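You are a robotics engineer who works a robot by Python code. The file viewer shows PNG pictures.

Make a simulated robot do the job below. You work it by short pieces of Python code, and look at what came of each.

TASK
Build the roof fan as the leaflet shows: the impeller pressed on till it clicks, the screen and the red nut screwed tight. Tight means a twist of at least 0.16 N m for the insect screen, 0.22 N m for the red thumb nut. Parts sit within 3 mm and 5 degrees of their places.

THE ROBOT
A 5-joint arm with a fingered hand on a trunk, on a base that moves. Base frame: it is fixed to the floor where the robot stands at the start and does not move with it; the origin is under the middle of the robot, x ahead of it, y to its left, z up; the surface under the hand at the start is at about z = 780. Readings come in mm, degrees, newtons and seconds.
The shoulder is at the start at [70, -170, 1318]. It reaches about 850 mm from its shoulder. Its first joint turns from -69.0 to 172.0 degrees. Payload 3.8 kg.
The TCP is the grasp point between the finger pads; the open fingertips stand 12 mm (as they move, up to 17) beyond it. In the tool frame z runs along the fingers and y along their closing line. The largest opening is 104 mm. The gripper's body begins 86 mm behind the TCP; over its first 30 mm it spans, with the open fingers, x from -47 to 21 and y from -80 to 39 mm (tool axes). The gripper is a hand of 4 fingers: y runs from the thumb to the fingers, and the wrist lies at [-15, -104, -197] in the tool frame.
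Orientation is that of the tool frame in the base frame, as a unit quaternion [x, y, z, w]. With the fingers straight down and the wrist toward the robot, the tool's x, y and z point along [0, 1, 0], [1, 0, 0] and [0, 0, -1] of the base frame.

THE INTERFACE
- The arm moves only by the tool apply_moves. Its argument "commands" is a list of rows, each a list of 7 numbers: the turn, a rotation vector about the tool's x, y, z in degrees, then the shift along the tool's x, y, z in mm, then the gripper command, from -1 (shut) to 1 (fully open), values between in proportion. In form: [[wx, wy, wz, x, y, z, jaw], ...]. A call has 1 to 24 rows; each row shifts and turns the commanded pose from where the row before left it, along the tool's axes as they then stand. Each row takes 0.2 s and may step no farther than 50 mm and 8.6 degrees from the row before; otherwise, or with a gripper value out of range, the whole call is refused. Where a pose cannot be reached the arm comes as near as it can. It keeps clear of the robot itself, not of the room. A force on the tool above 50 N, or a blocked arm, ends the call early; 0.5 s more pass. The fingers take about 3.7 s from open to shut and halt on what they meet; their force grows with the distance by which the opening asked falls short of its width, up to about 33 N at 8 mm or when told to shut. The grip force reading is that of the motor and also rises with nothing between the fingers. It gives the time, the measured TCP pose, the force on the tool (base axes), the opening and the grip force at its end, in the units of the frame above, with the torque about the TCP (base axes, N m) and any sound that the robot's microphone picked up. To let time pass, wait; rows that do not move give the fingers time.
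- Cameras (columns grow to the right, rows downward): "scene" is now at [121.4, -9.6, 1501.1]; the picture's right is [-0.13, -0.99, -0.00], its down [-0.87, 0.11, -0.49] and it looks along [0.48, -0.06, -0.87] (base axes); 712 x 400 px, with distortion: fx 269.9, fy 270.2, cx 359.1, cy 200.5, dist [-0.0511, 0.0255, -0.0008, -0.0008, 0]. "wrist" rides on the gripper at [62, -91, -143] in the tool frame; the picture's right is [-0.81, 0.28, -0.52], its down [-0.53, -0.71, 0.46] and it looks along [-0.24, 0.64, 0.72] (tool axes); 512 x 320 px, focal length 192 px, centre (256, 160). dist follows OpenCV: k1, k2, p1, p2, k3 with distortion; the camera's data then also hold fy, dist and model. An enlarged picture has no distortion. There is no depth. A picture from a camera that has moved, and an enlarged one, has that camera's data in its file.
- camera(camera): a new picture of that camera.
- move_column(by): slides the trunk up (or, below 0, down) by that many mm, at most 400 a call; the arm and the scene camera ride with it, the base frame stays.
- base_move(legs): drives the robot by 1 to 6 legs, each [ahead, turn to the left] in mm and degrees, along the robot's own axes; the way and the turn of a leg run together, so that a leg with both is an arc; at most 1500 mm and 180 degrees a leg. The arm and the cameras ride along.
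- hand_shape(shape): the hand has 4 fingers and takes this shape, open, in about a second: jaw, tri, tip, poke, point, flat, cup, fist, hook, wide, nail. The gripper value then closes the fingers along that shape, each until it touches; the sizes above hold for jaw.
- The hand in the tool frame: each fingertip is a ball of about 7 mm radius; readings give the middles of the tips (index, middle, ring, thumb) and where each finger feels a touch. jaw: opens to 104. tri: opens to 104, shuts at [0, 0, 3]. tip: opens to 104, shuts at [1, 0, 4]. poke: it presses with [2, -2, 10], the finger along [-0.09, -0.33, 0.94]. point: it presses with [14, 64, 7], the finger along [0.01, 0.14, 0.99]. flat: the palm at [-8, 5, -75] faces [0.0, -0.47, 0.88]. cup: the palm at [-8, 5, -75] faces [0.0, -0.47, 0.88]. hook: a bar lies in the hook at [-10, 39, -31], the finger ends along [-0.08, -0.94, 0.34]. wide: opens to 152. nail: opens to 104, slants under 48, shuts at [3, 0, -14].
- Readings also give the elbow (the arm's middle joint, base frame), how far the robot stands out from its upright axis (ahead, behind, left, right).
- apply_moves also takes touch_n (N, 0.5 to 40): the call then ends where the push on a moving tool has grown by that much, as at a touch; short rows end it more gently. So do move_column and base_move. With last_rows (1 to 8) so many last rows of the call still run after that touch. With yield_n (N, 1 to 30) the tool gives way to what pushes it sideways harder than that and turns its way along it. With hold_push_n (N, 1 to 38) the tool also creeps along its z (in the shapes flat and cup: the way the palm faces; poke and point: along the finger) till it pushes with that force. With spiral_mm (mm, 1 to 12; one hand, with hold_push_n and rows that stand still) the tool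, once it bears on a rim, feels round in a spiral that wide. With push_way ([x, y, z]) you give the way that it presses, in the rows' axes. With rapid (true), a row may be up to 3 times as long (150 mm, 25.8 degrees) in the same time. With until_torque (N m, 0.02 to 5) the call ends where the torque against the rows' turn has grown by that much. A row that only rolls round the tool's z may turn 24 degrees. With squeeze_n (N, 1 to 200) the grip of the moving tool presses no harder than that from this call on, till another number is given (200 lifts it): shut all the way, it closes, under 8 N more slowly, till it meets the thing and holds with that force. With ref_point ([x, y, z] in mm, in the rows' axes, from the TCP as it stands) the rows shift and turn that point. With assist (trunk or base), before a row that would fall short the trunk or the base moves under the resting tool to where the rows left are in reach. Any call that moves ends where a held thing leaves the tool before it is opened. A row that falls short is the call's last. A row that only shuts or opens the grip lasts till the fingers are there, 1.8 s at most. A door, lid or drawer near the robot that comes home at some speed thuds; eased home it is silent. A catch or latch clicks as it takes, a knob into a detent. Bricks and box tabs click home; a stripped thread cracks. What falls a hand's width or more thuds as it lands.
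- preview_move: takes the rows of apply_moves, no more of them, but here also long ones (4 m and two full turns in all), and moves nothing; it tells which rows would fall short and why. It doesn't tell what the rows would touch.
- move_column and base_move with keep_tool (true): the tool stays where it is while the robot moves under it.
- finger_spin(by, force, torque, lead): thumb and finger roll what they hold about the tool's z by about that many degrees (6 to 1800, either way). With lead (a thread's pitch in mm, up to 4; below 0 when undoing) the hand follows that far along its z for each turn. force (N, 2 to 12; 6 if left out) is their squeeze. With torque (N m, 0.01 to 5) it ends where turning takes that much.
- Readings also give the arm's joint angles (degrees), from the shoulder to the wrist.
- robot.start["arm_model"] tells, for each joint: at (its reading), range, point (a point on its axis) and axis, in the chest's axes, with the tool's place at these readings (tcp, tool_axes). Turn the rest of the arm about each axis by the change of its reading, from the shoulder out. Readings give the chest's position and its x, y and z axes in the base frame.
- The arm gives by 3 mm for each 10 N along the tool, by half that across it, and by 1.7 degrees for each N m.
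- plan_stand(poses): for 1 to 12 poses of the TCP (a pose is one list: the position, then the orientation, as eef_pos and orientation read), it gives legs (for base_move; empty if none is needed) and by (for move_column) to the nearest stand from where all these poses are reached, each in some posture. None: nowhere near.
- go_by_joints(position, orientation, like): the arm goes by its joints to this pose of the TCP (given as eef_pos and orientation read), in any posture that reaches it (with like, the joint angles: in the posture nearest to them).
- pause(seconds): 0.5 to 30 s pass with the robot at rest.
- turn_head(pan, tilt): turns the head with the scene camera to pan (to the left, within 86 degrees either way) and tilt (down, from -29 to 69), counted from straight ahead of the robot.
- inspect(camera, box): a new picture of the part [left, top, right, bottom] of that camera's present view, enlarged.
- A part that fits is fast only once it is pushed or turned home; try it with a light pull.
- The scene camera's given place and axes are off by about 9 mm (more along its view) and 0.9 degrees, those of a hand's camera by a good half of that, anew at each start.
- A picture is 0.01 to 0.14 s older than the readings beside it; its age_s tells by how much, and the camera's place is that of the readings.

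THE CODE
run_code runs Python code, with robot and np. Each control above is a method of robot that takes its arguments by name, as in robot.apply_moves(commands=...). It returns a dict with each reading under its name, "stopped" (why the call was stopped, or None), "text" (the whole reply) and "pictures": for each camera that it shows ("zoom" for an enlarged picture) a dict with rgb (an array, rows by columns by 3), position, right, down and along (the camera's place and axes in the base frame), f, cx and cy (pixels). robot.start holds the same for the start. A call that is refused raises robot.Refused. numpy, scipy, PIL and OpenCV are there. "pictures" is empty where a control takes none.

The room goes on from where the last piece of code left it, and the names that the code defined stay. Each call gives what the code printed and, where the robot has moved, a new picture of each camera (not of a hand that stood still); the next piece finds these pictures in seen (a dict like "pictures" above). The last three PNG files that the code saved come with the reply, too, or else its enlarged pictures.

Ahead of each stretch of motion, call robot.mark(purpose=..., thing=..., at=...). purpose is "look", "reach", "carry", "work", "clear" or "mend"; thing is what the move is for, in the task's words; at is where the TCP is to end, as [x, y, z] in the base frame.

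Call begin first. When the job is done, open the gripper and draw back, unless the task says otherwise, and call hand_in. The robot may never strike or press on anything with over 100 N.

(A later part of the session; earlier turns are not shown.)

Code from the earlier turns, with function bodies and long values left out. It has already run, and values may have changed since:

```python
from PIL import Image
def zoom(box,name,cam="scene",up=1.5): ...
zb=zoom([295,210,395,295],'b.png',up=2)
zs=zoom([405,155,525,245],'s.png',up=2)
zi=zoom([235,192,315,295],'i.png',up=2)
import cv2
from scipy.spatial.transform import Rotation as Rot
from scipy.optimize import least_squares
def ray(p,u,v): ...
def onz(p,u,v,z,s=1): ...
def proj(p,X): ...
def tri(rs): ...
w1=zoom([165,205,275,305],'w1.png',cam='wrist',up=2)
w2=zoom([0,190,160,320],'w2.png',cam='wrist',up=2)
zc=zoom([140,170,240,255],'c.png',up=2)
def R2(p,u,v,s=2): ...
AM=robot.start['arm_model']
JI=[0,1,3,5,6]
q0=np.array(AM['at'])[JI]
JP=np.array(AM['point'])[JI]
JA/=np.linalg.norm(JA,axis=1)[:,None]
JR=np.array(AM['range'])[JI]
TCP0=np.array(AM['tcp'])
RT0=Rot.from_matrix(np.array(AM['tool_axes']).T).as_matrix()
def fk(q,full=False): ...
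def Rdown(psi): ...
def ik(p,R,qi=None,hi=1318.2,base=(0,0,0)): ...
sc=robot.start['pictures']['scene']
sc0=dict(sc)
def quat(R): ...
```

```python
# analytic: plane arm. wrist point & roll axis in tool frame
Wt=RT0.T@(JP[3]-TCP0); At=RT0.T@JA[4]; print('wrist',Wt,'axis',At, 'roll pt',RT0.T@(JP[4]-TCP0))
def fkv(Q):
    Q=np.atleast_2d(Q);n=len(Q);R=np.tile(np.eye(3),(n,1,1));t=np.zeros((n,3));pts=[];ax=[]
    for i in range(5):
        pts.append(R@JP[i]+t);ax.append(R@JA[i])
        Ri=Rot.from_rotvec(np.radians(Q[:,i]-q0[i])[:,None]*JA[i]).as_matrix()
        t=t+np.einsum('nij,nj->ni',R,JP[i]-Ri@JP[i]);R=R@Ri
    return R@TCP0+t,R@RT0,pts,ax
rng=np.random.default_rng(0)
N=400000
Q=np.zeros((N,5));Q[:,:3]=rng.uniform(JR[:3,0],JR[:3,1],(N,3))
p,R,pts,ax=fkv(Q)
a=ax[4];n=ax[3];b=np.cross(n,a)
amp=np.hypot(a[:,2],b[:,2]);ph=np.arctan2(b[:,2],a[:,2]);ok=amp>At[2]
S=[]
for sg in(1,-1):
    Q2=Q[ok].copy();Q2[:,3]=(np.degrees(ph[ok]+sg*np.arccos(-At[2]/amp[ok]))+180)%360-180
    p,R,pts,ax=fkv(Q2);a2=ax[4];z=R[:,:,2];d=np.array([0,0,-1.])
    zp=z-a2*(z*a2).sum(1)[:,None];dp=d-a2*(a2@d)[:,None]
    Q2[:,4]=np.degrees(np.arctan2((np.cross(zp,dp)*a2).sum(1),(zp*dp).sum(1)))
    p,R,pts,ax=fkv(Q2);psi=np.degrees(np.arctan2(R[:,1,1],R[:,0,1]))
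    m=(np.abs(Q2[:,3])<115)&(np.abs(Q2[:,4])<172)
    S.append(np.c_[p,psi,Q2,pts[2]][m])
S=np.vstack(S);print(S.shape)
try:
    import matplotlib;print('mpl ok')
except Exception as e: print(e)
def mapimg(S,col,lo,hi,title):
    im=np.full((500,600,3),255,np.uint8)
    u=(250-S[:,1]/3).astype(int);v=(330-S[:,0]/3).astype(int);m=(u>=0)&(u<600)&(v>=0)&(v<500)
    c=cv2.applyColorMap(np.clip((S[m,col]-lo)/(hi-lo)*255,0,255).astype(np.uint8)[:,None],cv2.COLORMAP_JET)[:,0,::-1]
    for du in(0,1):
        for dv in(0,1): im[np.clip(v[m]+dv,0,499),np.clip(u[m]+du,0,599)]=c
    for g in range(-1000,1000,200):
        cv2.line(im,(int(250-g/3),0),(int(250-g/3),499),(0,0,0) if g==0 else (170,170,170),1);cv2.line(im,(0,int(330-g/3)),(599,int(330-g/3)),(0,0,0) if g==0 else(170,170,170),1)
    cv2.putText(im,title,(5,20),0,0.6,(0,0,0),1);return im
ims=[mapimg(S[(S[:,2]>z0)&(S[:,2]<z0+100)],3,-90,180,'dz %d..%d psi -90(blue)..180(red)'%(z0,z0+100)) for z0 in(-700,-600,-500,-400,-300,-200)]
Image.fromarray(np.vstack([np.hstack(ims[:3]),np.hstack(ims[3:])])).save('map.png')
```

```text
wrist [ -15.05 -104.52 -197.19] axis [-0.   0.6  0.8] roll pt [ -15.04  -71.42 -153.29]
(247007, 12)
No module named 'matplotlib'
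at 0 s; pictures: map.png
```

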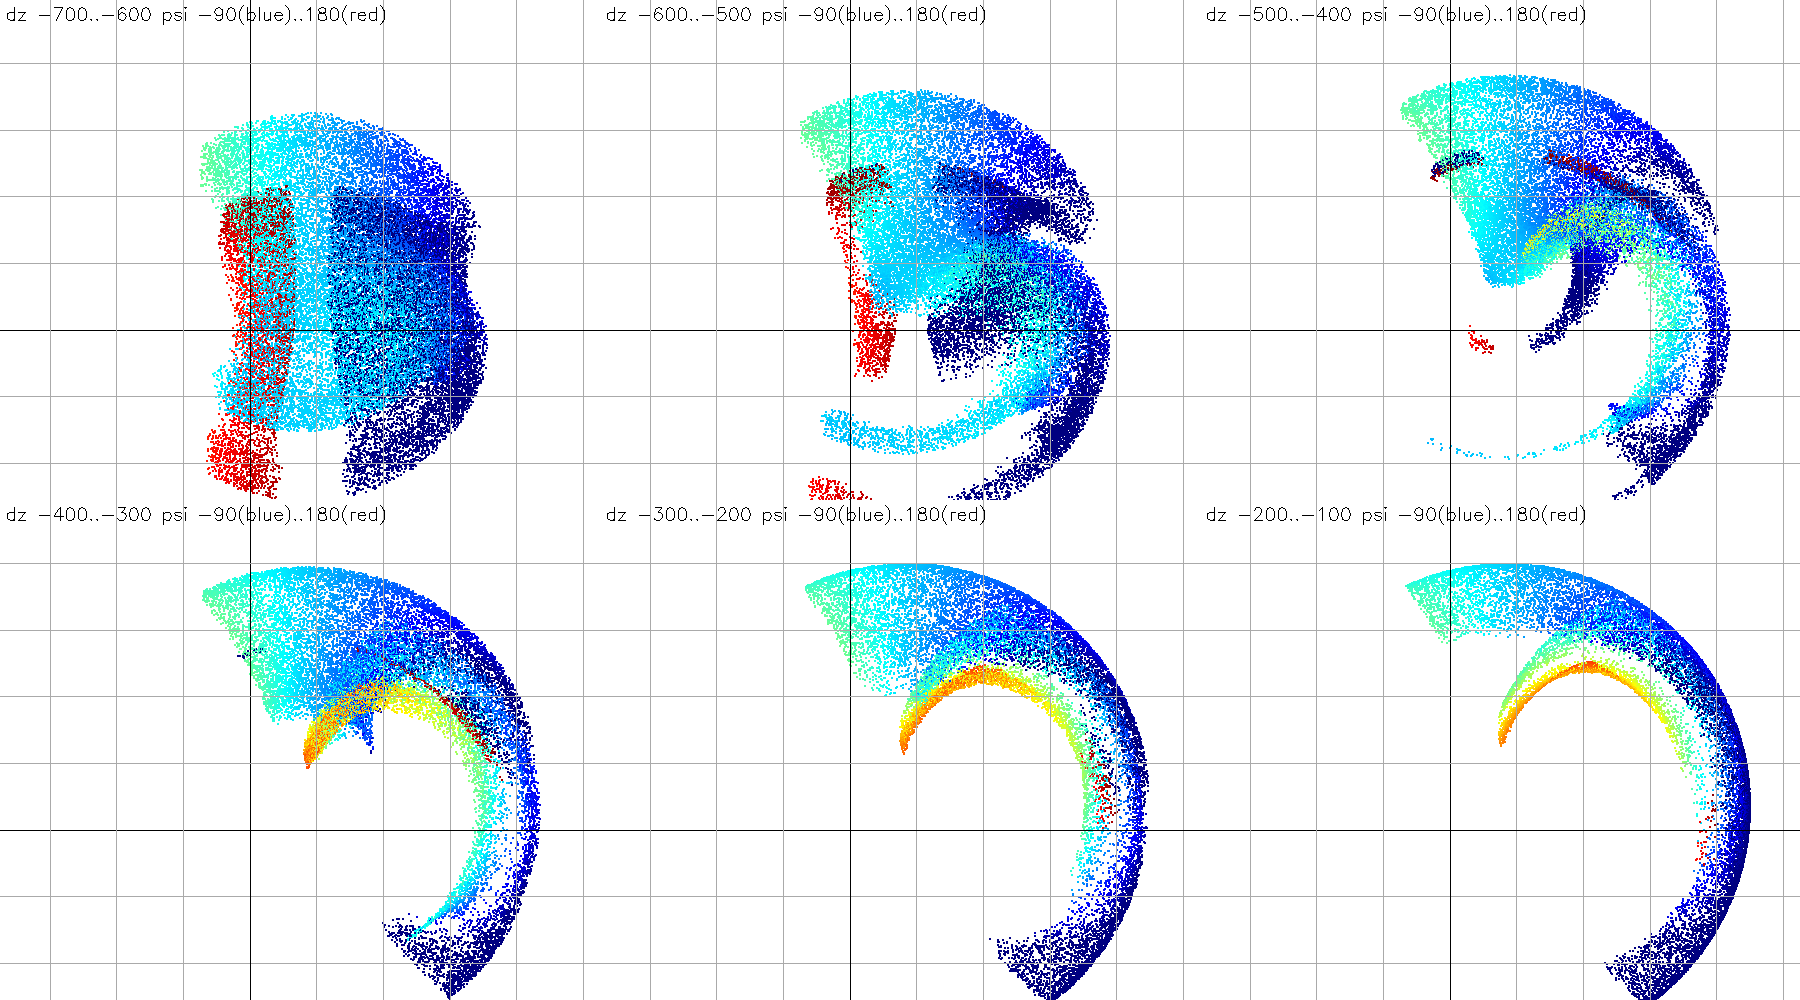

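```python
E=np.array([onz(zs,866,56,817,2),onz(zs,855,327,817,2),onz(zs,1170,250,817,2)]);c=E.mean(0)
print('spider c',c,[ (round(np.degrees(np.arctan2(*(e-c)[[1,0]])),1),round(np.linalg.norm(e-c),1)) for e in E])
for zz in(825,830,835,840): print(zz,onz(zs,986,178,zz,2))
B=np.array([onz(zb,u,v,824,2) for u,v in[(988,235),(1002,550),(707,730),(414,560),(435,242)]]);print(B)
cb=(B[0]+B[3]+B[1]+B[4])/4;print(cb,[(round(np.degrees(np.arctan2(*(e-cb)[[1,0]])),1),round(np.linalg.norm(e-cb),1)) for e in B])
E2=np.array([onz(zb,u,v,858,2) for u,v in[(707,150),(511,455),(898,453)]]);c2=E2.mean(0)
print(c2,[(round(np.degrees(np.arctan2(*(e-c2)[[1,0]])),1),round(np.linalg.norm(e-c2),1)) for e in E2])
def ikfree(p,h,base=(0,0,0),qi=(0,0,90,-50,0),zdir=(0,0,-1)):
    Rb=Rot.from_euler('z',base[2],degrees=True).as_matrix()
    pl=Rb.T@(np.array(p,float)-[base[0],base[1],h]); zl=Rb.T@np.array(zdir,float)
    def f(x):
        a,b=fk(x); return np.r_[a-pl,200*(b[:,2]-zl)]
    s=least_squares(f,np.clip(np.array(qi,float),JR[:,0]+1e-3,JR[:,1]-1e-3),bounds=(JR[:,0],JR[:,1]))
    a,b,pts=fk(s.x,True);b=Rb@b
    return s.x,np.degrees(np.arctan2(b[1,1],b[0,1])),np.linalg.norm(s.fun),Rb@pts[2]+[base[0],base[1],h]
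print('cap',[onz(zc,585,291,zz,2) for zz in(840,850,860)])
for th in(0,30,35,40,45):
  for h in(1318,1420):
    print('th',th,'h',h)
    for nm,p in [('fanlo',[345,0,860]),('fanhi',[345,0,1000]),('fanhi2',[345,0,1070]),('imp',[349,180,815]),('imp2',[358,255,800]),('nut',[522,185,792]),('cap',[520,450,840])]:
        q,psi,e,el=ikfree(p,h,(0,0,th));print('   ',nm,q.round(),round(psi,1),round(e,1),el.round())
```

```text
spider c [ 522.27 -479.42  817.  ] [(np.float64(8.6), np.float64(68.8)), (np.float64(127.7), np.float64(68.7)), (np.float64(-112.0), np.float64(69.7))]
825 [ 528.47 -486.6   825.  ]
830 [ 525.46 -483.07  830.  ]
835 [ 522.45 -479.54  835.  ]
840 [ 519.44 -476.01  840.  ]
[[383.57 -85.46 824.  ]
 [293.05 -74.97 824.  ]
 [256.34   9.13 824.  ]
 [310.83  83.16 824.  ]
 [401.96  72.95 824.  ]]
[347.35  -1.08 824.  ] [(np.float64(-66.8), np.float64(91.8)), (np.float64(-126.3), np.float64(91.7)), (np.float64(173.6), np.float64(91.6)), (np.float64(113.4), np.float64(91.8)), (np.float64(53.6), np.float64(92.0))]
[348.1   -1.51 858.  ] [(np.float64(-6.3), np.float64(57.8)), (np.float64(112.8), np.float64(58.0)), (np.float64(-126.5), np.float64(58.7))]
cap [array([550.43, 459.55, 840.  ]), array([543.94, 452.45, 850.  ]), array([537.45, 445.36, 860.  ])]
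th 0 h 1318
    fanlo [-16. -23. 124. -82. -40.] 29.0 32.7 [  14.  -37. 1009.]
    fanhi [  -1.  -23.  142. -115.  -36.] 31.9 48.4 [  96.  -37. 1005.]
    fanhi2 [   5.  -23.  144. -115.  -29.] 25.5 74.6 [ 125.  -37. 1009.]
    imp [  4. -23.  82. -76. -36.] 40.9 152.3 [ 123.  -37. 1009.]
    imp2 [ 15. -23.  56. -60. -24.] 35.2 196.0 [ 181.  -37. 1024.]
    nut [ 32. -23.  40. -47. -27.] 37.5 71.5 [ 260.  -37. 1068.]
    cap [ 47. -23.   7. -19.  12.] 8.0 302.6 [ 317.  -37. 1124.]
th 0 h 1420
    fanlo [-22. -23. 106. -52. -37.] 22.0 3.7 [ -21.  -37. 1119.]
    fanhi [-12. -23. 129. -93. -41.] 32.0 39.1 [  35.  -37. 1108.]
    fanhi2 [  -3.  -23.  138. -112.  -40.] 35.5 45.9 [  84.  -37. 1106.]
    imp [  4. -23.  58. -43. -35.] 36.1 106.5 [ 119.  -37. 1110.]
    imp2 [ 26. -23.   2.   4. -17.] 24.4 135.5 [ 231.  -37. 1151.]
    nut [ 37. -23.   7. -12. -26.] 35.4 29.3 [ 283.  -37. 1190.]
    cap [ 39. -23.   5.  -6.   6.] 9.3 284.6 [ 289.  -37. 1195.]
th 30 h 1318
    fanlo [-33.   5. 137. -67.   7.] 27.1 0.0 [  23. -216. 1017.]
    fanhi [  -3.    3.  144. -115.    4.] 26.2 71.9 [ 164. -123.  978.]
    fanhi2 [   3.    3.  144. -115.    2.] 28.3 114.0 [ 193. -103.  981.]
    imp [-14. -21. 113. -66. -36.] 54.5 0.0 [  40.  -29. 1004.]
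    imp2 [ -3. -23.  97. -66. -40.] 63.9 12.8 [  92.   11. 1004.]
    nut [ 10.  -6.  86. -59.  -9.] 38.4 0.0 [205. -39. 991.]
    cap [ 57. -21.  10. -31. -18.] 62.2 10.7 [ 328.  134. 1168.]
th 30 h 1420
    fanlo [-32.   3. 116. -47.   5.] 27.9 0.0 [  21. -207. 1117.]
    fanhi [-31.   5. 144. -76.   8.] 26.6 0.0 [  33. -214. 1115.]
    fanhi2 [ -14.    4.  144. -100.    6.] 25.5 55.1 [ 111. -159. 1084.]
    imp [-13. -17.  92. -44. -27.] 48.7 0.0 [  59.  -50. 1096.]
    imp2 [ -2. -20.  76. -42. -34.] 57.8 0.0 [ 104.   -3. 1100.]
    nut [ 14.  -5.  59. -37.  -7.] 37.0 0.0 [ 227.  -33. 1099.]
    cap [ 47. -19.  11. -17. -19.] 58.3 56.7 [ 308.  112. 1221.]
th 35 h 1318
    fanlo [-37.  13. 138. -65.  17.] 28.9 0.0 [  54. -259. 1034.]
    fanhi [  -6.   11.  144. -115.   21.] 16.3 82.0 [ 187. -153.  983.]
    fanhi2 [   0.   10.  144. -115.   14.] 22.2 125.5 [ 214. -128.  984.]
    imp [-16. -17. 115. -65. -27.] 52.8 0.0 [ 50. -53. 997.]
    imp2 [ -5. -21. 101. -64. -36.] 62.9 0.0 [ 85.  -1. 999.]
    nut [  8.  -1.  89. -60.  -1.] 36.0 0.0 [213. -52. 986.]
    cap [ 53. -17.  20. -38. -17.] 62.2 0.0 [ 325.  141. 1145.]
th 35 h 1420
    fanlo [-35.   9. 117. -45.  12.] 30.5 0.0 [  46. -237. 1128.]
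    fanhi [-35.  14. 144. -72.  19.] 27.6 5.4 [  66. -260. 1133.]
    fanhi2 [-17.  11. 144. -99.  20.] 20.3 64.5 [ 136. -193. 1093.]
    imp [-14. -13.  94. -44. -21.] 48.7 0.0 [  68.  -67. 1092.]
    imp2 [ -3. -16.  79. -42. -28.] 57.0 0.0 [ 108.  -14. 1093.]
    nut [ 11.  -1.  64. -38.  -1.] 35.8 0.0 [ 229.  -42. 1092.]
    cap [ 47. -15.  11. -18. -15.] 57.8 44.5 [ 316.  125. 1220.]
th 40 h 1318
    fanlo [-42.  21. 139. -61.  27.] 32.4 0.0 [  99. -300. 1062.]
    fanhi [ -10.   18.  144. -115.   40.] 5.4 90.3 [ 211. -184.  996.]
    fanhi2 [  -3.   17.  144. -115.   29.] 14.9 136.3 [ 237. -155.  993.]
    imp [-17. -12. 118. -65. -19.] 51.6 0.0 [ 65. -77. 991.]
    imp2 [ -7. -16. 104. -64. -28.] 60.6 0.0 [ 94. -18. 991.]
    nut [  5.   4.  92. -60.   7.] 33.7 0.0 [224. -68. 983.]
    cap [ 45. -13.  37. -46. -15.] 61.1 0.0 [ 309.  135. 1103.]
th 40 h 1420
    fanlo [-38.  14. 117. -42.  18.] 34.0 0.0 [  76. -264. 1143.]
    fanhi [-41.  25. 144. -66.  31.] 31.3 9.1 [ 115. -310. 1169.]
    fanhi2 [ -18.   19.  144. -103.   38.] 11.4 72.7 [ 176. -215. 1105.]
    imp [-16.  -9.  96. -44. -14.] 48.9 0.0 [  81.  -85. 1089.]
    imp2 [ -5. -13.  82. -42. -21.] 56.4 0.0 [ 116.  -26. 1088.]
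    nut [  8.   4.  68. -39.   6.] 34.7 0.0 [ 235.  -52. 1089.]
    cap [ 48. -11.  11. -19. -11.] 57.2 32.4 [ 323.  138. 1217.]
th 45 h 1318
    fanlo [-48.  33. 138. -55.  37.] 39.5 0.0 [ 163. -336. 1105.]
    fanhi [ -15.   25.  144. -115.   58.] -4.9 96.9 [ 234. -210. 1014.]
    fanhi2 [  -8.   25.  144. -115.   45.] 6.9 146.1 [ 261. -181. 1009.]
    imp [-19.  -6. 120. -64. -10.] 50.8 0.0 [  85. -102.  989.]
    imp2 [ -8. -12. 107. -63. -19.] 58.8 0.0 [108. -36. 985.]
    nut [  2.  10.  95. -61.  17.] 31.3 0.0 [239. -83. 985.]
    cap [ 40.  -8.  47. -51. -11.] 58.9 0.0 [ 303.  133. 1079.]
th 45 h 1420
    fanlo [-42.  19. 117. -39.  24.] 38.7 0.0 [ 112. -287. 1163.]
    fanhi [-53.  50. 144. -52.  48.] 47.6 4.8 [ 241. -366. 1266.]
    fanhi2 [-59.  96. 144. -34.  64.] 82.6 42.7 [ 441. -276. 1414.]
    imp [-18.  -5.  98. -44.  -7.] 49.5 0.0 [  98. -103. 1088.]
    imp2 [ -6.  -9.  85. -42. -15.] 56.0 0.0 [ 126.  -38. 1083.]
    nut [  5.   8.  71. -39.  13.] 33.7 0.0 [ 243.  -63. 1087.]
    cap [ 48.  -7.  11. -20.  -7.] 56.2 20.5 [ 329.  151. 1215.]
at 0 s; pictures: none, as the robot has not moved
```

```python
def loc(p,base):
    return Rot.from_euler('z',-base[2],degrees=True).apply([p[0]-base[0],p[1]-base[1],0])[:2]
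def scan(p,base,hs,qi=(0,10,90,-50,10)):
    out=[]
    for h in hs:
        q,psi,e,el=ikfree(p,h,base,qi)
        if e<0.3: out.append('%d:%s psi%d'%(h,q.round().astype(int).tolist(),psi));qi=q
    return out
print(scan([522,-480,828],(0,0,0),range(1300,1050,-25),(16,31,75,-71,56)))
for th,back in[(35,60),(35,110),(40,80),(28,110)]:
    base=(-back*np.cos(np.radians(th)),-back*np.sin(np.radians(th)),th);print('STAND',np.round(base))
    for nm,p in [('fanlo',[347,0,865]),('fanhi',[347,0,1045]),('screen',[432,-288,850]),('screenhi',[432,-288,960]),('imp2',[358,255,800]),('nut',[522,185,792]),('cap',[544,452,840])]:
        print('  ',nm,loc(p,base).round(),scan(p,base,range(1480,1100,-70)))
```

```text
['1300:[16, 32, 77, -73, 57] psi-60', '1275:[17, 33, 80, -78, 59] psi-63', '1250:[18, 33, 83, -84, 61] psi-66', '1225:[20, 34, 86, -89, 62] psi-68', '1200:[21, 35, 88, -94, 62] psi-71', '1175:[24, 36, 90, -99, 63] psi-72', '1150:[26, 36, 92, -103, 62] psi-74', '1125:[28, 37, 93, -107, 62] psi-75', '1100:[31, 38, 94, -111, 60] psi-76', '1075:[34, 38, 95, -114, 58] psi-76']
STAND [-49. -34.  35.]
   fanlo [ 344. -199.] ['1480:[-22, 6, 99, -40, 10] psi29', '1410:[-25, 8, 115, -53, 12] psi28', '1340:[-25, 10, 129, -68, 15] psi27', '1270:[-21, 11, 141, -84, 17] psi24']
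   fanhi [ 344. -199.] ['1480:[-23, 10, 136, -77, 16] psi26']
   screen [ 249. -484.] ['1480:[-33, 40, 80, -22, 64] psi0', '1410:[-46, 56, 94, -19, 72] psi13', '1340:[-62, 84, 85, 28, 50] psi74']
   screenhi [ 249. -484.] ['1480:[-46, 59, 109, -54, 102] psi-20']
   imp2 [500.   4.] ['1480:[15, -13, 43, -23, -20] psi54', '1410:[7, -15, 69, -42, -25] psi57', '1340:[5, -17, 86, -58, -29] psi60', '1270:[6, -19, 98, -73, -33] psi64', '1200:[10, -21, 108, -87, -36] psi69', '1130:[17, -22, 114, -101, -37] psi73']
   nut [ 594. -148.] ['1410:[23, -1, 48, -34, -1] psi35', '1340:[19, -1, 69, -51, -1] psi35', '1270:[19, -1, 84, -65, -1] psi35', '1200:[21, -1, 94, -78, -1] psi36', '1130:[26, -1, 101, -91, -1] psi36']
   cap [765.  58.] []
STAND [-90. -63.  35.]
   fanlo [ 394. -199.] ['1480:[-14, 6, 93, -42, 9] psi29', '1410:[-16, 7, 109, -56, 11] psi28', '1340:[-15, 8, 123, -71, 13] psi26', '1270:[-11, 9, 134, -87, 15] psi24', '1200:[-2, 10, 143, -105, 16] psi22']
   fanhi [ 394. -199.] ['1480:[-13, 9, 129, -80, 14] psi25', '1410:[-7, 9, 139, -97, 16] psi23']
   screen [ 299. -484.] ['1480:[-23, 36, 78, -33, 65] psi-8', '1410:[-26, 42, 97, -62, 88] psi-30']
   screenhi [ 299. -484.] []
   imp2 [550.   4.] ['1410:[17, -13, 56, -38, -21] psi56', '1340:[14, -15, 75, -55, -25] psi59', '1270:[15, -17, 88, -69, -28] psi62', '1200:[18, -19, 97, -83, -30] psi65', '1130:[24, -20, 103, -96, -31] psi68']
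   nut [ 644. -148.] ['1340:[30, -1, 52, -45, -1] psi35', '1270:[28, -1, 69, -60, -1] psi35', '1200:[30, -1, 81, -73, -1] psi35', '1130:[34, -1, 88, -85, -1] psi36']
   cap [815.  58.] []
STAND [-61. -51.  40.]
   fanlo [ 346. -223.] ['1480:[-22, 9, 98, -40, 15] psi31', '1410:[-25, 12, 114, -53, 18] psi30', '1340:[-25, 14, 128, -68, 22] psi28', '1270:[-21, 17, 140, -85, 26] psi24']
   fanhi [ 346. -223.] ['1480:[-23, 16, 135, -77, 25] psi26']
   screen [ 226. -498.] ['1480:[-36, 42, 78, -16, 65] psi8', '1410:[-50, 60, 88, -3, 66] psi31', '1340:[-65, 84, 81, 35, 45] psi84']
   screenhi [ 226. -498.] ['1480:[-50, 61, 108, -56, 112] psi-21']
   imp2 [518. -35.] ['1480:[17, -9, 41, -22, -15] psi54', '1410:[9, -11, 68, -42, -18] psi56', '1340:[7, -13, 85, -57, -21] psi58', '1270:[8, -14, 98, -72, -24] psi61', '1200:[12, -16, 107, -86, -26] psi64', '1130:[19, -17, 114, -99, -27] psi67']
   nut [ 599. -194.] ['1410:[24, 3, 46, -33, 5] psi34', '1340:[20, 4, 68, -51, 6] psi34', '1270:[19, 4, 83, -65, 6] psi33', '1200:[22, 4, 93, -78, 7] psi33', '1130:[27, 5, 100, -90, 7] psi32']
   cap [787.  -3.] []
STAND [-97. -52.  28.]
   fanlo [ 416. -163.] ['1480:[-10, 1, 90, -43, 2] psi26', '1410:[-12, 1, 106, -57, 2] psi26', '1340:[-11, 1, 119, -71, 2] psi26', '1270:[-7, 2, 131, -87, 3] psi26', '1200:[2, 2, 139, -104, 3] psi25']
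   fanhi [ 416. -163.] ['1480:[-9, 2, 126, -80, 3] psi26', '1410:[-3, 2, 136, -96, 3] psi25', '1340:[8, 2, 143, -114, 3] psi25']
   screen [ 356. -457.] ['1480:[-14, 31, 76, -38, 57] psi-14', '1410:[-18, 37, 94, -59, 72] psi-27', '1340:[-11, 38, 103, -92, 93] psi-57']
   screenhi [ 356. -457.] ['1480:[-16, 38, 101, -76, 83] psi-41']
   imp2 [546.  57.] ['1410:[20, -17, 49, -36, -28] psi56', '1340:[16, -20, 69, -54, -32] psi60', '1270:[17, -22, 83, -69, -36] psi65']
   nut [658. -82.] ['1340:[35, -6, 42, -41, -8] psi37', '1270:[32, -6, 62, -57, -9] psi38', '1200:[33, -7, 74, -71, -9] psi39', '1130:[37, -7, 82, -82, -10] psi39']
   cap [803. 144.] []
at 0 s; pictures: none, as the robot has not moved
```

```python
import time,pickle
V={}
last=robot.start
def pano(cam,k,name,box=None,save=True):
    W,H=(712,400) if cam=='scene' else (512,320)
    f0,cx0,cy0=(269.9,359.1,200.5) if cam=='scene' else (192.5,256,160)
    if box is None: box=[0,0,W,H]
    tw,th=W/k,H/k
    nx=max(1,int(np.ceil((box[2]-box[0]-tw)/(tw*0.9)-1e-6))+1);ny=max(1,int(np.ceil((box[3]-box[1]-th)/(th*0.9)-1e-6))+1)
    F=f0*k;CX=(cx0-box[0])*k;CY=(cy0-box[1])*k
    OW,OH=int((box[2]-box[0])*k),int((box[3]-box[1])*k)
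    acc=np.zeros((OH,OW,3),np.float32);wt=np.zeros((OH,OW),np.float32)
    for x in np.linspace(box[0],max(box[0],box[2]-tw),nx):
        for y in np.linspace(box[1],max(box[1],box[3]-th),ny):
            x=min(x,W-tw);y=min(y,H-th)
            z=robot.inspect(camera=cam,box=[int(round(x)),int(round(y)),int(round(x+tw)),int(round(y+th))])['pictures']['zoom']
            s=F/z['f'];M=np.array([[s,0,CX-0.5-s*(z['cx']-0.5)],[0,s,CY-0.5-s*(z['cy']-0.5)]])
            h,w=z['rgb'].shape[:2];ww=np.outer(np.minimum(np.minimum(np.arange(h),np.arange(h)[::-1]),12),np.minimum(np.minimum(np.arange(w),np.arange(w)[::-1]),12)).astype(np.float32)
            w2_=cv2.warpAffine(ww,M,(OW,OH));acc+=cv2.warpAffine(z['rgb'].astype(np.float32),M,(OW,OH),flags=cv2.INTER_CUBIC,borderMode=cv2.BORDER_REPLICATE)*w2_[...,None];wt+=w2_
    rgb=np.clip(acc/np.maximum(wt,1e-6)[...,None],0,255).astype(np.uint8)
    p=dict(rgb=rgb,f=F,cx=CX,cy=CY,cam=cam,eef=np.array(last['eef_pos']),quat=np.array(last['orientation']),chest=np.array(last['chest position']),chax=np.array(last['chest axes']),**{k_:np.array(z[k_]) for k_ in('position','right','down','along')})
    V[name]=p
    if save: Image.fromarray(rgb).save(name+'.png')
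    return p
t=time.time()
pano('wrist',3,'W0',[0,0,300,320]);pano('scene',5,'S0',[140,75,530,315]);print(time.time()-t)
q,psi,e,el=ikfree([522,-480,966],1318.2,qi=(16,31,75,-71,56));print(q,psi,e,el)
print(robot.plan_stand(poses=[[522,-480,966]+quat(Rdown(psi))])['text'])
print([onz(w1,u,v,817,2) for u,v in[(592,88),(268,441),(709,539)]], np.mean([onz(w1,u,v,817,2) for u,v in[(592,88),(268,441),(709,539)]],0))
```

```text
12.86682391166687
[ 23.12  35.49  89.57 -98.11  62.57] -72.62214289096927 2.870065321864026e-13 [ 205.77 -366.43 1075.75]
legs: []
by: 0.0
[array([ 628.85, -487.08,  817.  ]), array([ 513.22, -443.06,  817.  ]), array([ 532.37, -566.06,  817.  ])] [ 558.15 -498.73  817.  ]
at 0 s; pictures: scene, wrist, W0.png, S0.png
```

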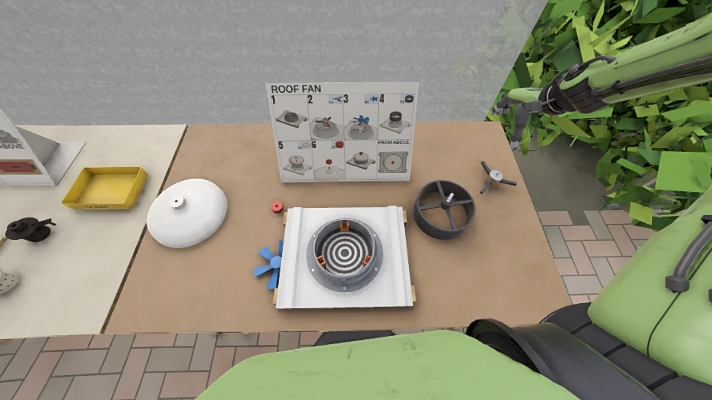

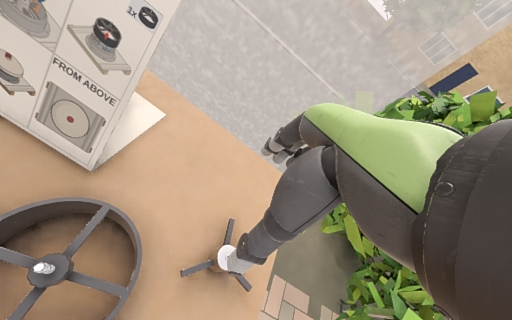

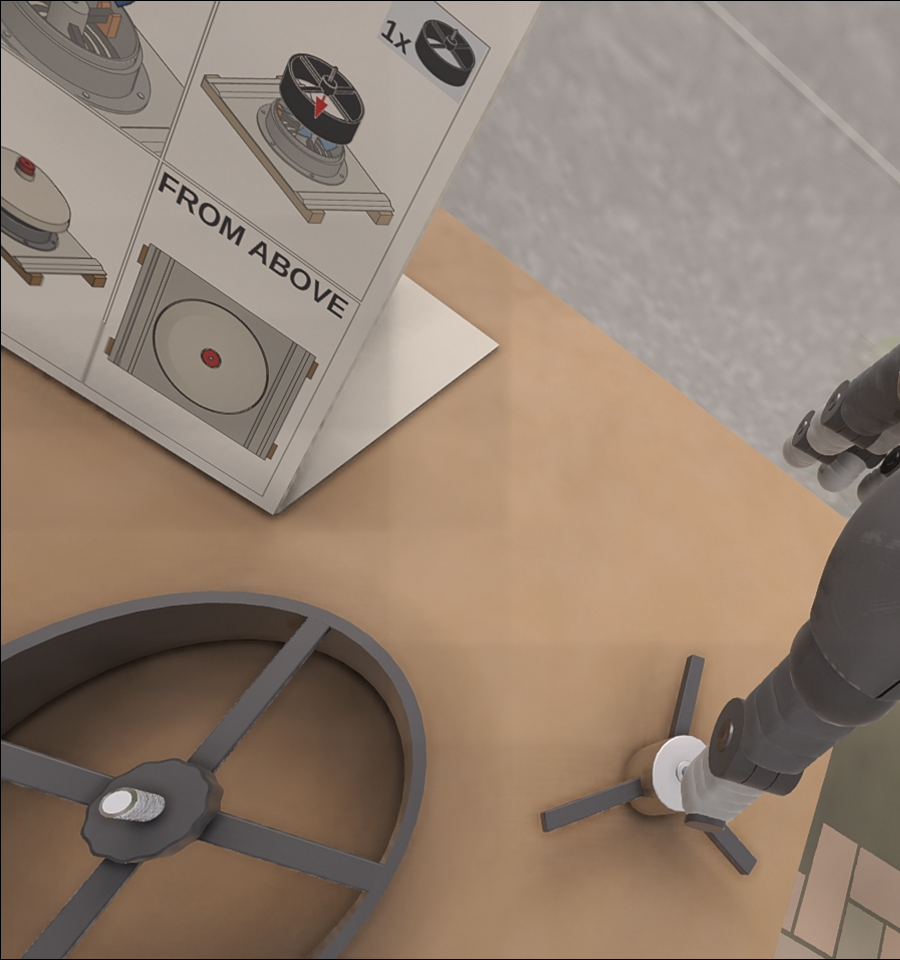

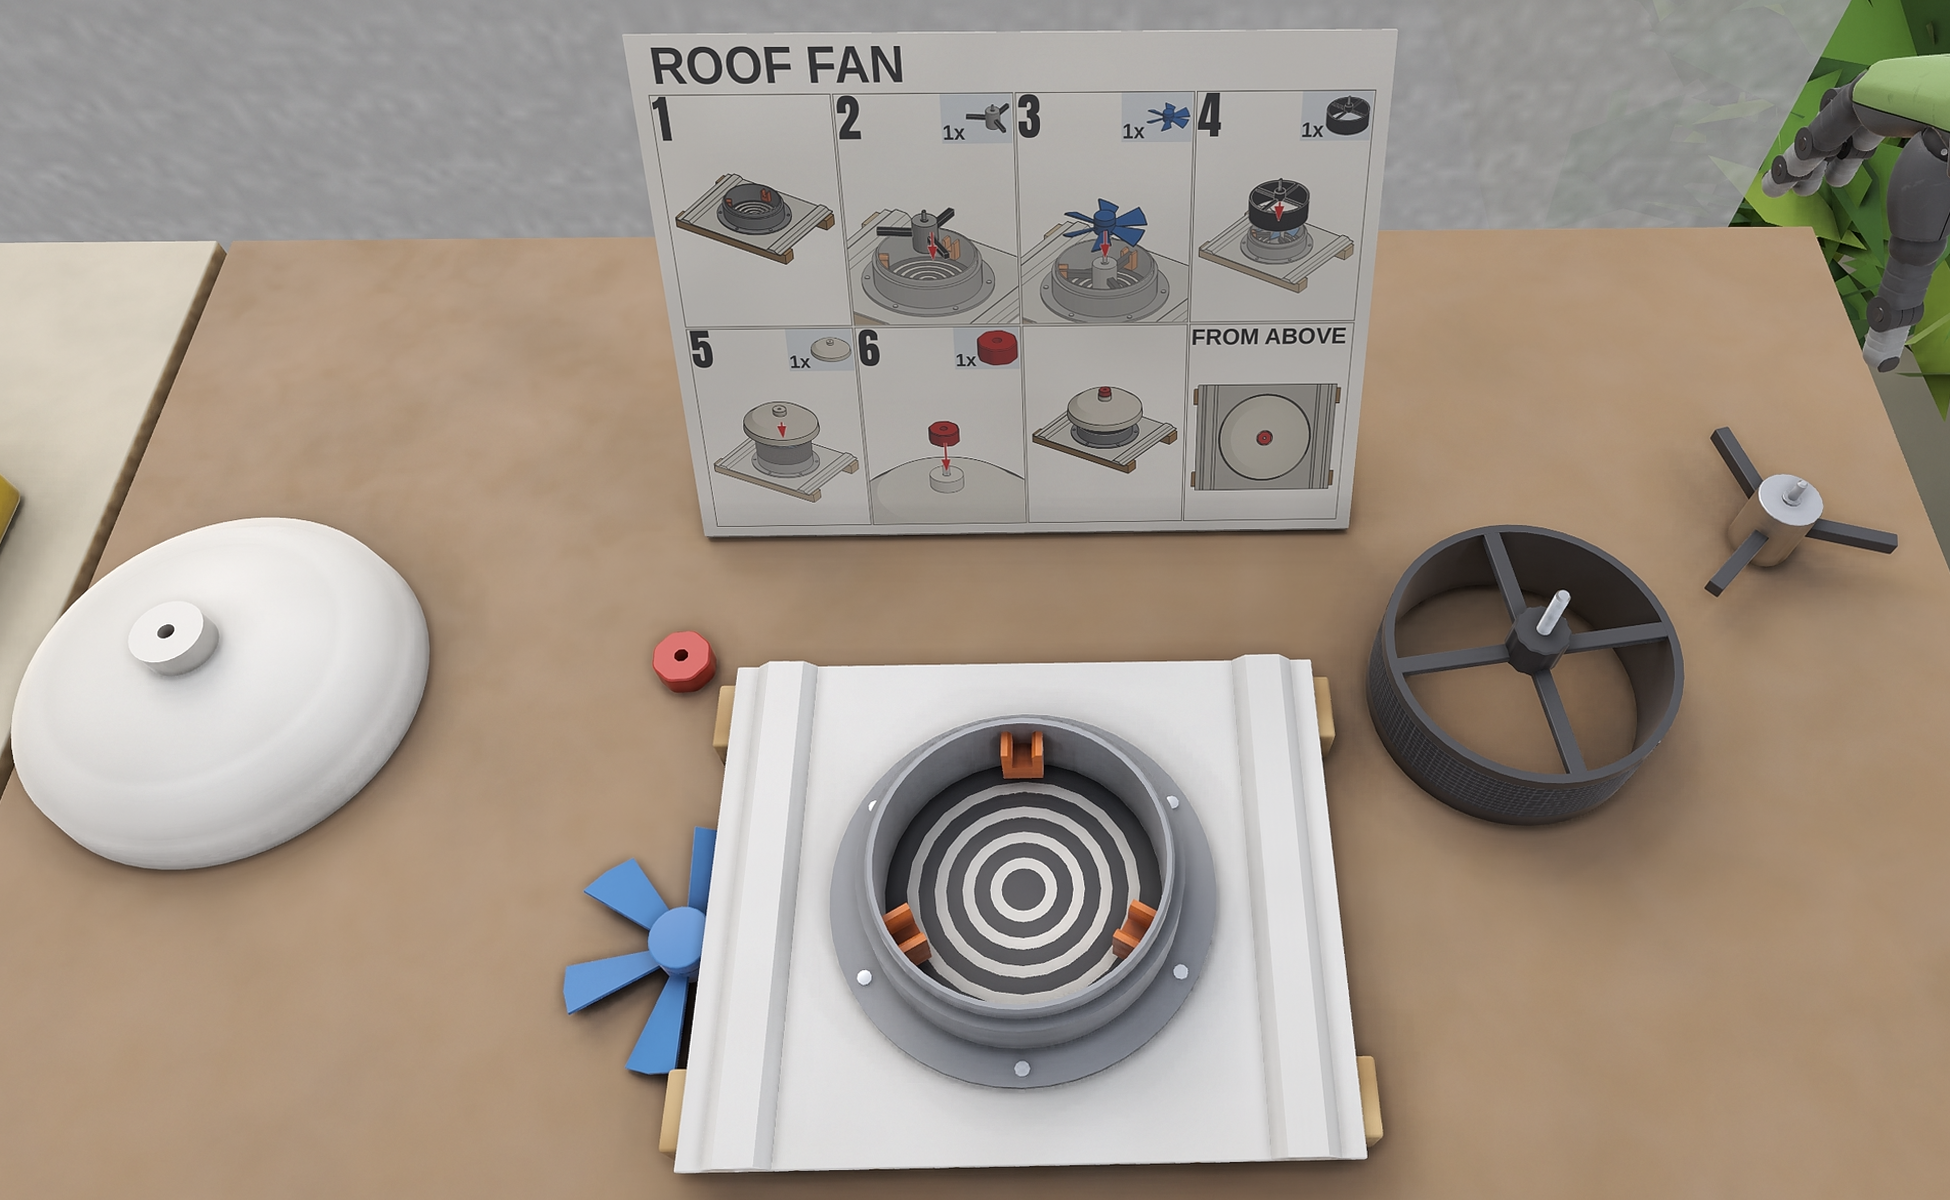

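```python
OBS={}  # point -> {view:(u,v)}
KNOWN={} # point -> (xyz with nan, sigma)
def ob(view,**k):
    for n,uv in k.items(): OBS.setdefault(n,{})[view]=uv
ob('S0',leafBR=(1349,528),leafBRi=(1336,519),leafTRi=(1375,91),leafMRi=(1355,321),leafX=(1189,323),red=(1265,438),stud=(1562,597),spkA=(1492,532),spkB=(1668,629),arm1=(1720,429),arm2=(1713,587),arm3=(1897,539),mtop=(1791,499))
ob('W0',leafBR=(273,515),leafBRi=(265,496),leafTRi=(490,47),leafMRi=(362,301),leafX=(162,160),red=(211,358),stud=(117,803),spkA=(319,621),spkB=(377,878),arm1=(697,657),arm2=(546,822),arm3=(751,868),mtop=(684,772))
Rt=Rot.from_quat(last['orientation']).as_matrix()
ob('S0',th0=(1883,354),ix0=(1776,183))
KNOWN['th0']=(np.array(last['eef_pos'])+Rt@last['fingertips'][3],2.5);KNOWN['ix0']=(np.array(last['eef_pos'])+Rt@last['fingertips'][0],2.5)
KNOWN['leafBR']=(np.array([np.nan,np.nan,783]),5)
KNOWN['mtop']=(np.array([np.nan,np.nan,835]),6)
CAL={'scene':np.zeros(7),'wrist':np.zeros(7)};VD={}
def camR(p):
    if '_R' not in p: p['_R']=Rot.from_matrix(np.c_[p['right'],p['down'],p['along']]).as_matrix()
    return p['_R']
def corr(name,cal=None,vd=None):
    p=V[name];c=(cal or CAL)[p['cam']];R=camR(p);d=(VD if vd is None else vd).get(name,np.zeros(6))
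    Rn=R@Rot.from_rotvec(np.radians(c[:3]+d[:3])).as_matrix()
    return dict(position=p['position']+R@(c[3:6]+d[3:]),right=Rn[:,0],down=Rn[:,1],along=Rn[:,2],f=p['f']*(1+c[6]/100),cx=p['cx'],cy=p['cy'],rgb=p['rgb'])
from scipy.sparse import lil_matrix
PTS={}
def BA(show=True,vs=(0.08,0.4)):
    global CAL,VD
    names=[n for n in OBS if len(OBS[n])>1 or n in KNOWN];views=sorted({v for n in names for v in OBS[n]})
    X0=[]
    for n in names:
        if len(OBS[n])>1: X=tri([ray(corr(v),*uv) for v,uv in OBS[n].items()])[0]
        else: v,uv=list(OBS[n].items())[0];X=onz(corr(v),*uv,KNOWN[n][0][2])
        X0.append(X)
    o=14+6*len(views)
    x0=np.r_[CAL['scene'],CAL['wrist'],np.concatenate([VD.get(v,np.zeros(6)) for v in views]),np.ravel(X0)]
    idx={v:[i for i,n in enumerate(names) if v in OBS[n]] for v in views};uvs={v:np.array([OBS[names[i]][v] for i in idx[v]],float) for v in views}
    sg={v:np.array([0.7 if names[i].startswith('_') else 1.0 for i in idx[v]]) for v in views}
    ps=np.r_[[0.9]*3,7,7,12,0.3,[0.5]*3,4,4,6,0.3,np.tile([vs[0]]*3+[vs[1]]*3,len(views))]
    kn=[(i,a) for i,n in enumerate(names) if n in KNOWN for a in range(3) if not np.isnan(KNOWN[n][0][a])]
    def un(x): return {'scene':x[:7],'wrist':x[7:14]},{v:x[14+6*i:20+6*i] for i,v in enumerate(views)},x[o:].reshape(-1,3)
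    def f(x,raw=False):
        cal,vd,X=un(x);r=[x[:o]/ps];rr={}
        for v in views:
            e=(proj(corr(v,cal,vd),X[idx[v]])-uvs[v]);rr[v]=e;e=e/sg[v][:,None]
            n_=np.linalg.norm(e,axis=1)+1e-9;r.append((e*(np.sqrt(4*np.log1p(n_**2/4))/n_)[:,None]).ravel() if robust else e.ravel())
        r.append([(X[i,a]-KNOWN[names[i]][0][a])/KNOWN[names[i]][1] for i,a in kn])
        return rr if raw else np.concatenate(r)
    robust=False;m=len(f(x0));J=lil_matrix((m,len(x0)),dtype=int);k=o
    for i in range(o): J[i,i]=1
    for j,v in enumerate(views):
        for i in idx[v]:
            J[k:k+2,:14]=1;J[k:k+2,14+6*j:20+6*j]=1;J[k:k+2,o+3*i:o+3*i+3]=1;k+=2
    for i,a in kn: J[k,o+3*i+a]=1;k+=1
    from scipy.optimize._numdiff import approx_derivative,group_columns
    J=J.tocsr();gr=group_columns(J);x=x0
    for it in range(14):
        robust=it>3
        Jm=approx_derivative(f,x,method='2-point',abs_step=1e-5,sparsity=(J,gr));r=f(x);Hh=(Jm.T@Jm).toarray()
        dx=np.linalg.solve(Hh+1e-6*np.eye(len(x)),Jm.T@r);st=1
        while (f(x-st*dx)**2).sum()>(r**2).sum() and st>0.01: st/=2
        x=x-st*dx
    sd=np.sqrt(np.diag(np.linalg.inv(Hh+1e-9*np.eye(len(x)))))
    CAL,VD,X=un(x);rr=f(x,True)
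    for i,n in enumerate(names): PTS[n]=X[i]
    print('scene',CAL['scene'],'sd',sd[:7]);print('wrist',CAL['wrist'],'sd',sd[7:14])
    for v in views:
        e=np.linalg.norm(rr[v],axis=1);print(v,len(e),'med',np.median(e).round(2),VD[v],[(names[idx[v][i]],float(e[i].round(1))) for i in np.where(e>3)[0] if names[idx[v][i]][0]!='_'])
    if show:
        for i,n in enumerate(names):
            if n[0]!='_' and (show is True or n in show): print(' ',n,X[i].round(1),sd[o+3*i:o+3*i+3].round(1))
BA()
```

```text
scene [ 1.09  0.15 -0.87 -1.56 -6.53 -5.86 -0.04] sd [0.43 0.38 0.43 5.13 5.29 8.15 0.3 ]
wrist [-0.    0.09 -0.01 -0.82  0.54  2.06  0.03] sd [0.36 0.39 0.42 2.41 2.23 4.1  0.3 ]
S0 15 med 0.35 [ 0.01  0.   -0.01 -0.01 -0.02 -0.01] []
W0 13 med 0.3 [-0.    0.   -0.   -0.01  0.01  0.01] []
  leafBR [ 596.6 -236.5  786.8] [3.9 3.7 3.9]
  leafBRi [ 602.  -228.2  791.3] [3.9 3.7 4. ]
  leafTRi [ 730.6 -239.4 1017.3] [4.1 3.3 3.4]
  leafMRi [ 666.  -234.1  905.9] [3.8 3.3 3.5]
  leafX [ 675.4 -135.3  904.6] [4.1 4.  3.7]
  red [ 633.6 -181.4  841.5] [4.  3.8 3.8]
  stud [ 468.3 -305.7  897.1] [3.3 3.  3.3]
  spkA [ 547.  -303.1  843.9] [3.5 3.1 3.5]
  spkB [ 471.6 -385.3  843.5] [3.3 3.1 3.6]
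  arm1 [ 630.8 -488.6  811.6] [4.1 3.7 5. ]
  arm2 [ 515.2 -445.2  806.7] [3.4 3.2 4.1]
  arm3 [ 532.9 -566.4  814.5] [3.6 4.1 4.9]
  mtop [ 559.6 -500.3  830.5] [3.5 3.4 4. ]
  th0 [ 510.2 -433.7 1026.2] [1.9 2.  2.1]
  ix0 [ 628.8 -427.  1024.9] [2.1 2.  2. ]
at 0 s; pictures: none, as the robot has not moved
```

```python
def cz(z,cam):
    V['_t']=dict(z,cam=cam);V['_t'].pop('_R',None);return corr('_t')
def dirs(E):
    E=np.array(E);c=E.mean(0);return c,[(float(np.degrees(np.arctan2(*(e-c)[[1,0]])).round(1)),float(np.linalg.norm(e-c).round(1))) for e in E]
C=corr('S0')
print(dirs([onz(C,*OBS[n]['S0'],815) for n in('arm1','arm2','arm3')]))
print(dirs([onz(corr('W0'),*OBS[n]['W0'],815) for n in('arm1','arm2','arm3')]))
print(dirs([onz(cz(zb,'scene'),u,v,824,2) for u,v in[(988,235),(1002,550),(414,560),(435,242)]]))
for nm,uv,zz in[('imp',(681,939),805),('nut',(681,655),798),('cap',(166,631),848),('shFL',(675,1172),820),('shFR',(1367,1158),820),('shBL',(737,668),820),('shBR',(1311,660),820),('leafBL',(704,535),785)]: print(nm,onz(C,*uv,zz))
print(scan([559,-500,828],(0,0,0),range(1300,1020,-25),(16,31,75,-71,56)))
for psi in range(-15,46,10): print(psi,ik([559,-500,828],Rdown(psi)))
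```

```text
(array([ 557.44, -497.26,  815.  ]), [(8.8, 72.0), (128.6, 74.1), (-109.9, 73.3)])
(array([ 558.73, -499.17,  815.  ]), [(9.3, 71.4), (128.9, 71.0), (-111.2, 71.6)])
(array([366.51,  -5.27, 824.  ]), [(-65.8, 93.9), (-125.7, 93.4), (114.5, 93.6), (54.3, 93.8)])
imp [364.92 178.11 805.  ]
nut [543.21 186.28 798.  ]
cap [561.51 459.84 848.  ]
shFL [245.46 172.86 820.  ]
shFR [ 213.48 -157.33  820.  ]
shBL [517.96 147.81 820.  ]
shBR [ 486.02 -184.32  820.  ]
leafBL [638.59 178.35 785.  ]
['1300:[24, 31, 64, -66, 51] psi-57', '1275:[25, 32, 68, -71, 52] psi-60', '1250:[25, 32, 71, -77, 53] psi-62', '1225:[27, 33, 74, -82, 54] psi-64', '1200:[28, 34, 77, -86, 55] psi-66', '1175:[30, 35, 79, -91, 55] psi-67', '1150:[32, 35, 81, -95, 55] psi-68', '1125:[34, 36, 82, -98, 54] psi-69', '1100:[37, 36, 84, -102, 53] psi-69', '1075:[39, 37, 85, -105, 51] psi-69', '1050:[42, 37, 85, -107, 49] psi-69', '1025:[45, 38, 86, -110, 46] psi-68']
-15 (array([ -61.72,  130.65,   79.7 ,   -1.53,  143.35, 1162.64]), np.float64(6.92370575092527e-13))
-5 (array([ -55.4 ,  127.46,   78.72,    7.5 ,  131.53, 1127.05]), np.float64(6.969728819465218e-14))
5 (array([ -50.92,  125.84,   75.83,   17.9 ,  121.91, 1094.2 ]), np.float64(1.6981486004705983e-12))
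15 (array([ -47.44,  125.65,   71.36,   29.7 ,  114.1 , 1057.1 ]), np.float64(6.377564099939446e-14))
25 (array([ -44.19,  127.06,   64.83,   43.77,  108.14, 1005.36]), np.float64(1.9798711747087272e-13))
35 (array([-39.38, 132.14,  51.42,  65.45, 106.2 , 893.4 ]), np.float64(2.8529913877037973))
45 (array([-39.84, 132.22,  51.68,  68.29,  97.71, 899.93]), np.float64(16.00661909488992))
at 0 s; pictures: none, as the robot has not moved
```

```python
q,psi,e,el=ikfree([559,-500,950],1318.2,qi=(16,31,75,-71,56));print(q,psi)
for t in np.linspace(0,1,11):
    p,R,pts=fk(q0+(q-q0)*t,True);print((p+[0,0,1318]).round(),R[:,2].round(2),(pts[2]+[0,0,1318]).round(),(pts[3]+[0,0,1318]).round())
print('table BR',onz(C,1813,227,780),'R edge',onz(C,1949,565,780),'BL',onz(C,232,241,780))
```

```text
[ 28.44  34.03  77.32 -87.05  54.89] -66.46032927021186
[ 570. -432. 1029.] [-0. -0. -1.] [ 273. -417. 1434.] [ 466. -447. 1226.]
[ 588. -508. 1082.] [ 0.23 -0.1  -0.97] [ 222. -453. 1429.] [ 440. -492. 1249.]
[ 583. -581. 1124.] [ 0.39 -0.22 -0.89] [ 174. -481. 1408.] [ 411. -528. 1257.]
[ 561. -646. 1148.] [ 0.46 -0.35 -0.82] [ 134. -499. 1373.] [ 385. -554. 1251.]
[ 531. -696. 1148.] [ 0.45 -0.45 -0.77] [ 105. -508. 1327.] [ 367. -570. 1234.]
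[ 501. -725. 1126.] [ 0.39 -0.51 -0.76] [  91. -507. 1275.] [ 360. -573. 1209.]
[ 482. -730. 1086.] [ 0.31 -0.51 -0.8 ] [  93. -495. 1221.] [ 366. -564. 1181.]
[ 478. -709. 1038.] [ 0.22 -0.45 -0.86] [ 110. -474. 1171.] [ 386. -542. 1156.]
[ 492. -661.  993.] [ 0.14 -0.33 -0.93] [ 141. -444. 1129.] [ 418. -509. 1139.]
[ 521. -590.  961.] [ 0.07 -0.17 -0.98] [ 183. -405. 1099.] [ 459. -465. 1135.]
[ 559. -500.  950.] [-0.  0. -1.] [ 230. -359. 1085.] [ 503. -410. 1147.]
table BR [ 834.48 -649.05  780.  ] R edge [ 529.92 -619.59  780.  ] BL [946.76 534.93 780.  ]
at 0 s; pictures: none, as the robot has not moved
```

```python
a=pano('wrist',3,'W0r',[256,60,512,320]);b=pano('scene',3,'S0r',[470,0,712,260])
```

```text
at 0 s; pictures: W0r.png, S0r.png
```

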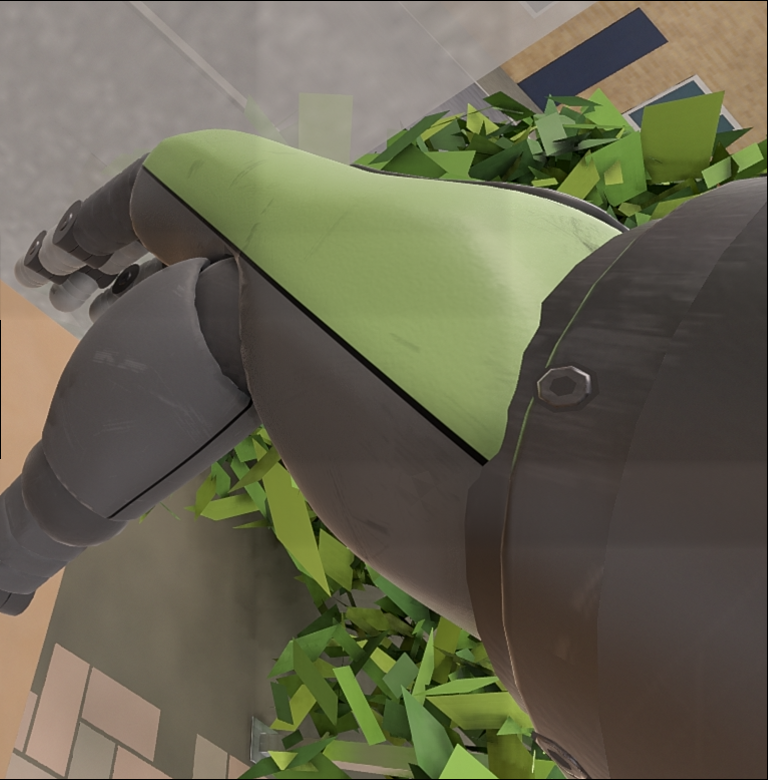

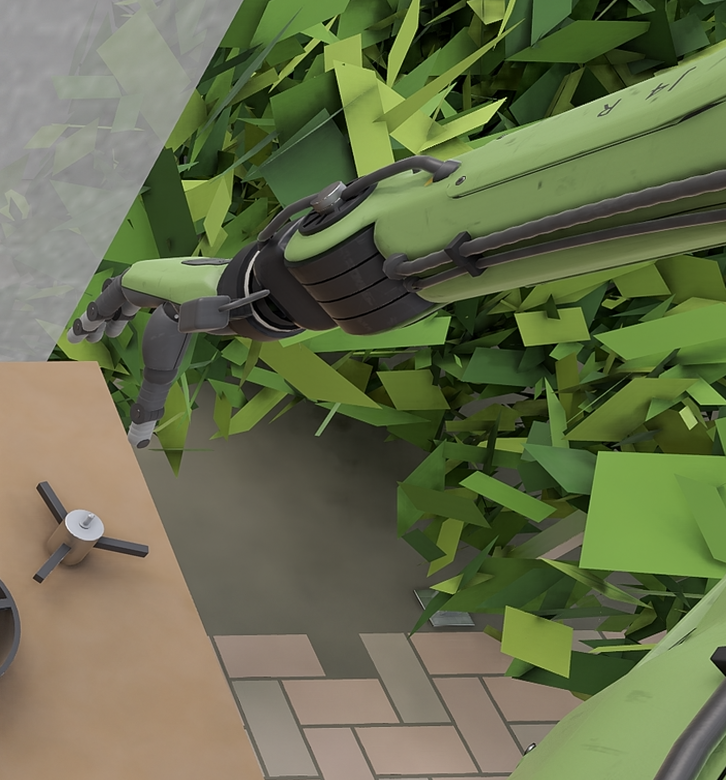

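```python
A_,B_=corr('W0r'),corr('S0r')
print('brick',tri([ray(A_,56,644),ray(B_,0,0)])[1],onz(A_,160,710,0),onz(B_,308,634,0),onz(A_,196,735,0),onz(B_,360,633,0))
print('metal',tri([ray(A_,252,716),ray(B_,414,590)]))
print('leaf',tri([ray(A_,270,668),ray(B_,398,485)]),tri([ray(A_,328,595),ray(B_,402,417)]))
```

```text
brick [30.06, 30.06] [  757.16 -1463.52     0.  ] [  763.12 -1469.62     0.  ] [  743.09 -1575.21     0.  ] [  752.91 -1581.82     0.  ]
metal (array([  826.51, -1724.78,    28.23]), [1.25, 1.25])
leaf (array([  732.6 , -1146.47,   571.01]), [20.21, 20.21]) (array([  911.44, -1334.4 ,   515.01]), [1.56, 1.56])
at 0 s; pictures: none, as the robot has not moved
```

```python
LOG=[]
def st(r,full=False):
    global last
    last=r;LOG.append({k:v for k,v in r.items() if k!='pictures'})
    R=Rot.from_quat(r['orientation']).as_matrix()
    if full: print(r['text'])
    else:
        print('t',r['clock'],'p',r['eef_pos'],'psi %.1f'%np.degrees(np.arctan2(R[1,1],R[0,1])),'tilt',np.degrees(R[:2,2]).round(1),'F',r['contact_force'],'M',r['moment'],'gap',r['finger_gap'],'gf',r['gripper_force'],'h',r['chest position'],'q',np.array(r['joint angles'])[JI],'stop',r['stopped'])
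        std=('clock','eef_pos','orientation','contact_force','moment','finger_gap','gripper_force','shape','joint angles','elbow','trunk travel','robot x','stands out','chest','head pan')
        for l in r['text'].split('\n'):
            if not l.startswith(std): print('    ',l)
    return r
def q7(q): return [float(q[0]),float(q[1]),0.,float(q[2]),0.,float(q[3]),float(q[4])]
robot.mark(purpose='reach',thing='motor spider',at=[559,-500,826])
st(robot.hand_shape(shape='tri'))
st(robot.go_by_joints(position=[559,-500,950],orientation=quat(Rdown(psi)),like=q7(q)),True)
```

```text
t 0.9 p [570.5, -432.9, 1028.0] psi 0.1 tilt [0. 0.] F [0.2, -0.5, 0.5] M [0.04, -0.01, 0.01] gap 102.3 gf 0.1 h [0.3, -0.1, 1318.2] q [-53.  133.2  87.6   2.4 133.2] stop None
     fingertips: [[8.4, 58.3, 3.7], [-9.0, 58.4, 2.9], [-24.8, -6.4, -49.8], [0.0, -59.4, 1.8]]
clock: 5.2
eef_pos: [559.9, -500.7, 950.4]
orientation: [0.979, 0.206, -0.001, 0.0]
contact_force: [-1.1, -0.4, 0.2]
moment: [0.02, -0.05, -0.02]
finger_gap: 102.3
gripper_force: 0.0
shape: tri
fingertips: [[8.4, 58.3, 3.7], [-9.0, 58.4, 2.9], [-25.7, -6.6, -54.9], [1.0, -60.0, 1.5]]
joint angles: [28.4, 34.0, 0.0, 77.3, 0.0, -87.1, 54.7]
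elbow: [230.6, -358.2, 1085.3]
trunk travel left (down, up): [-770.0, 170.0]
robot x, y, heading: [3.1, 0.8, -0.1]
stands out: [600.0, 272.0, 309.0, 578.0]
chest position: [-0.3, 0.5, 1318.2]
chest axes: [[1.0, 0.0, 0.0], [0.0, 1.0, 0.0003], [0.0, -0.0003, 1.0]]
head pan, tilt: [-7.4, 60.9]
at 5 s; pictures: scene, wrist
```

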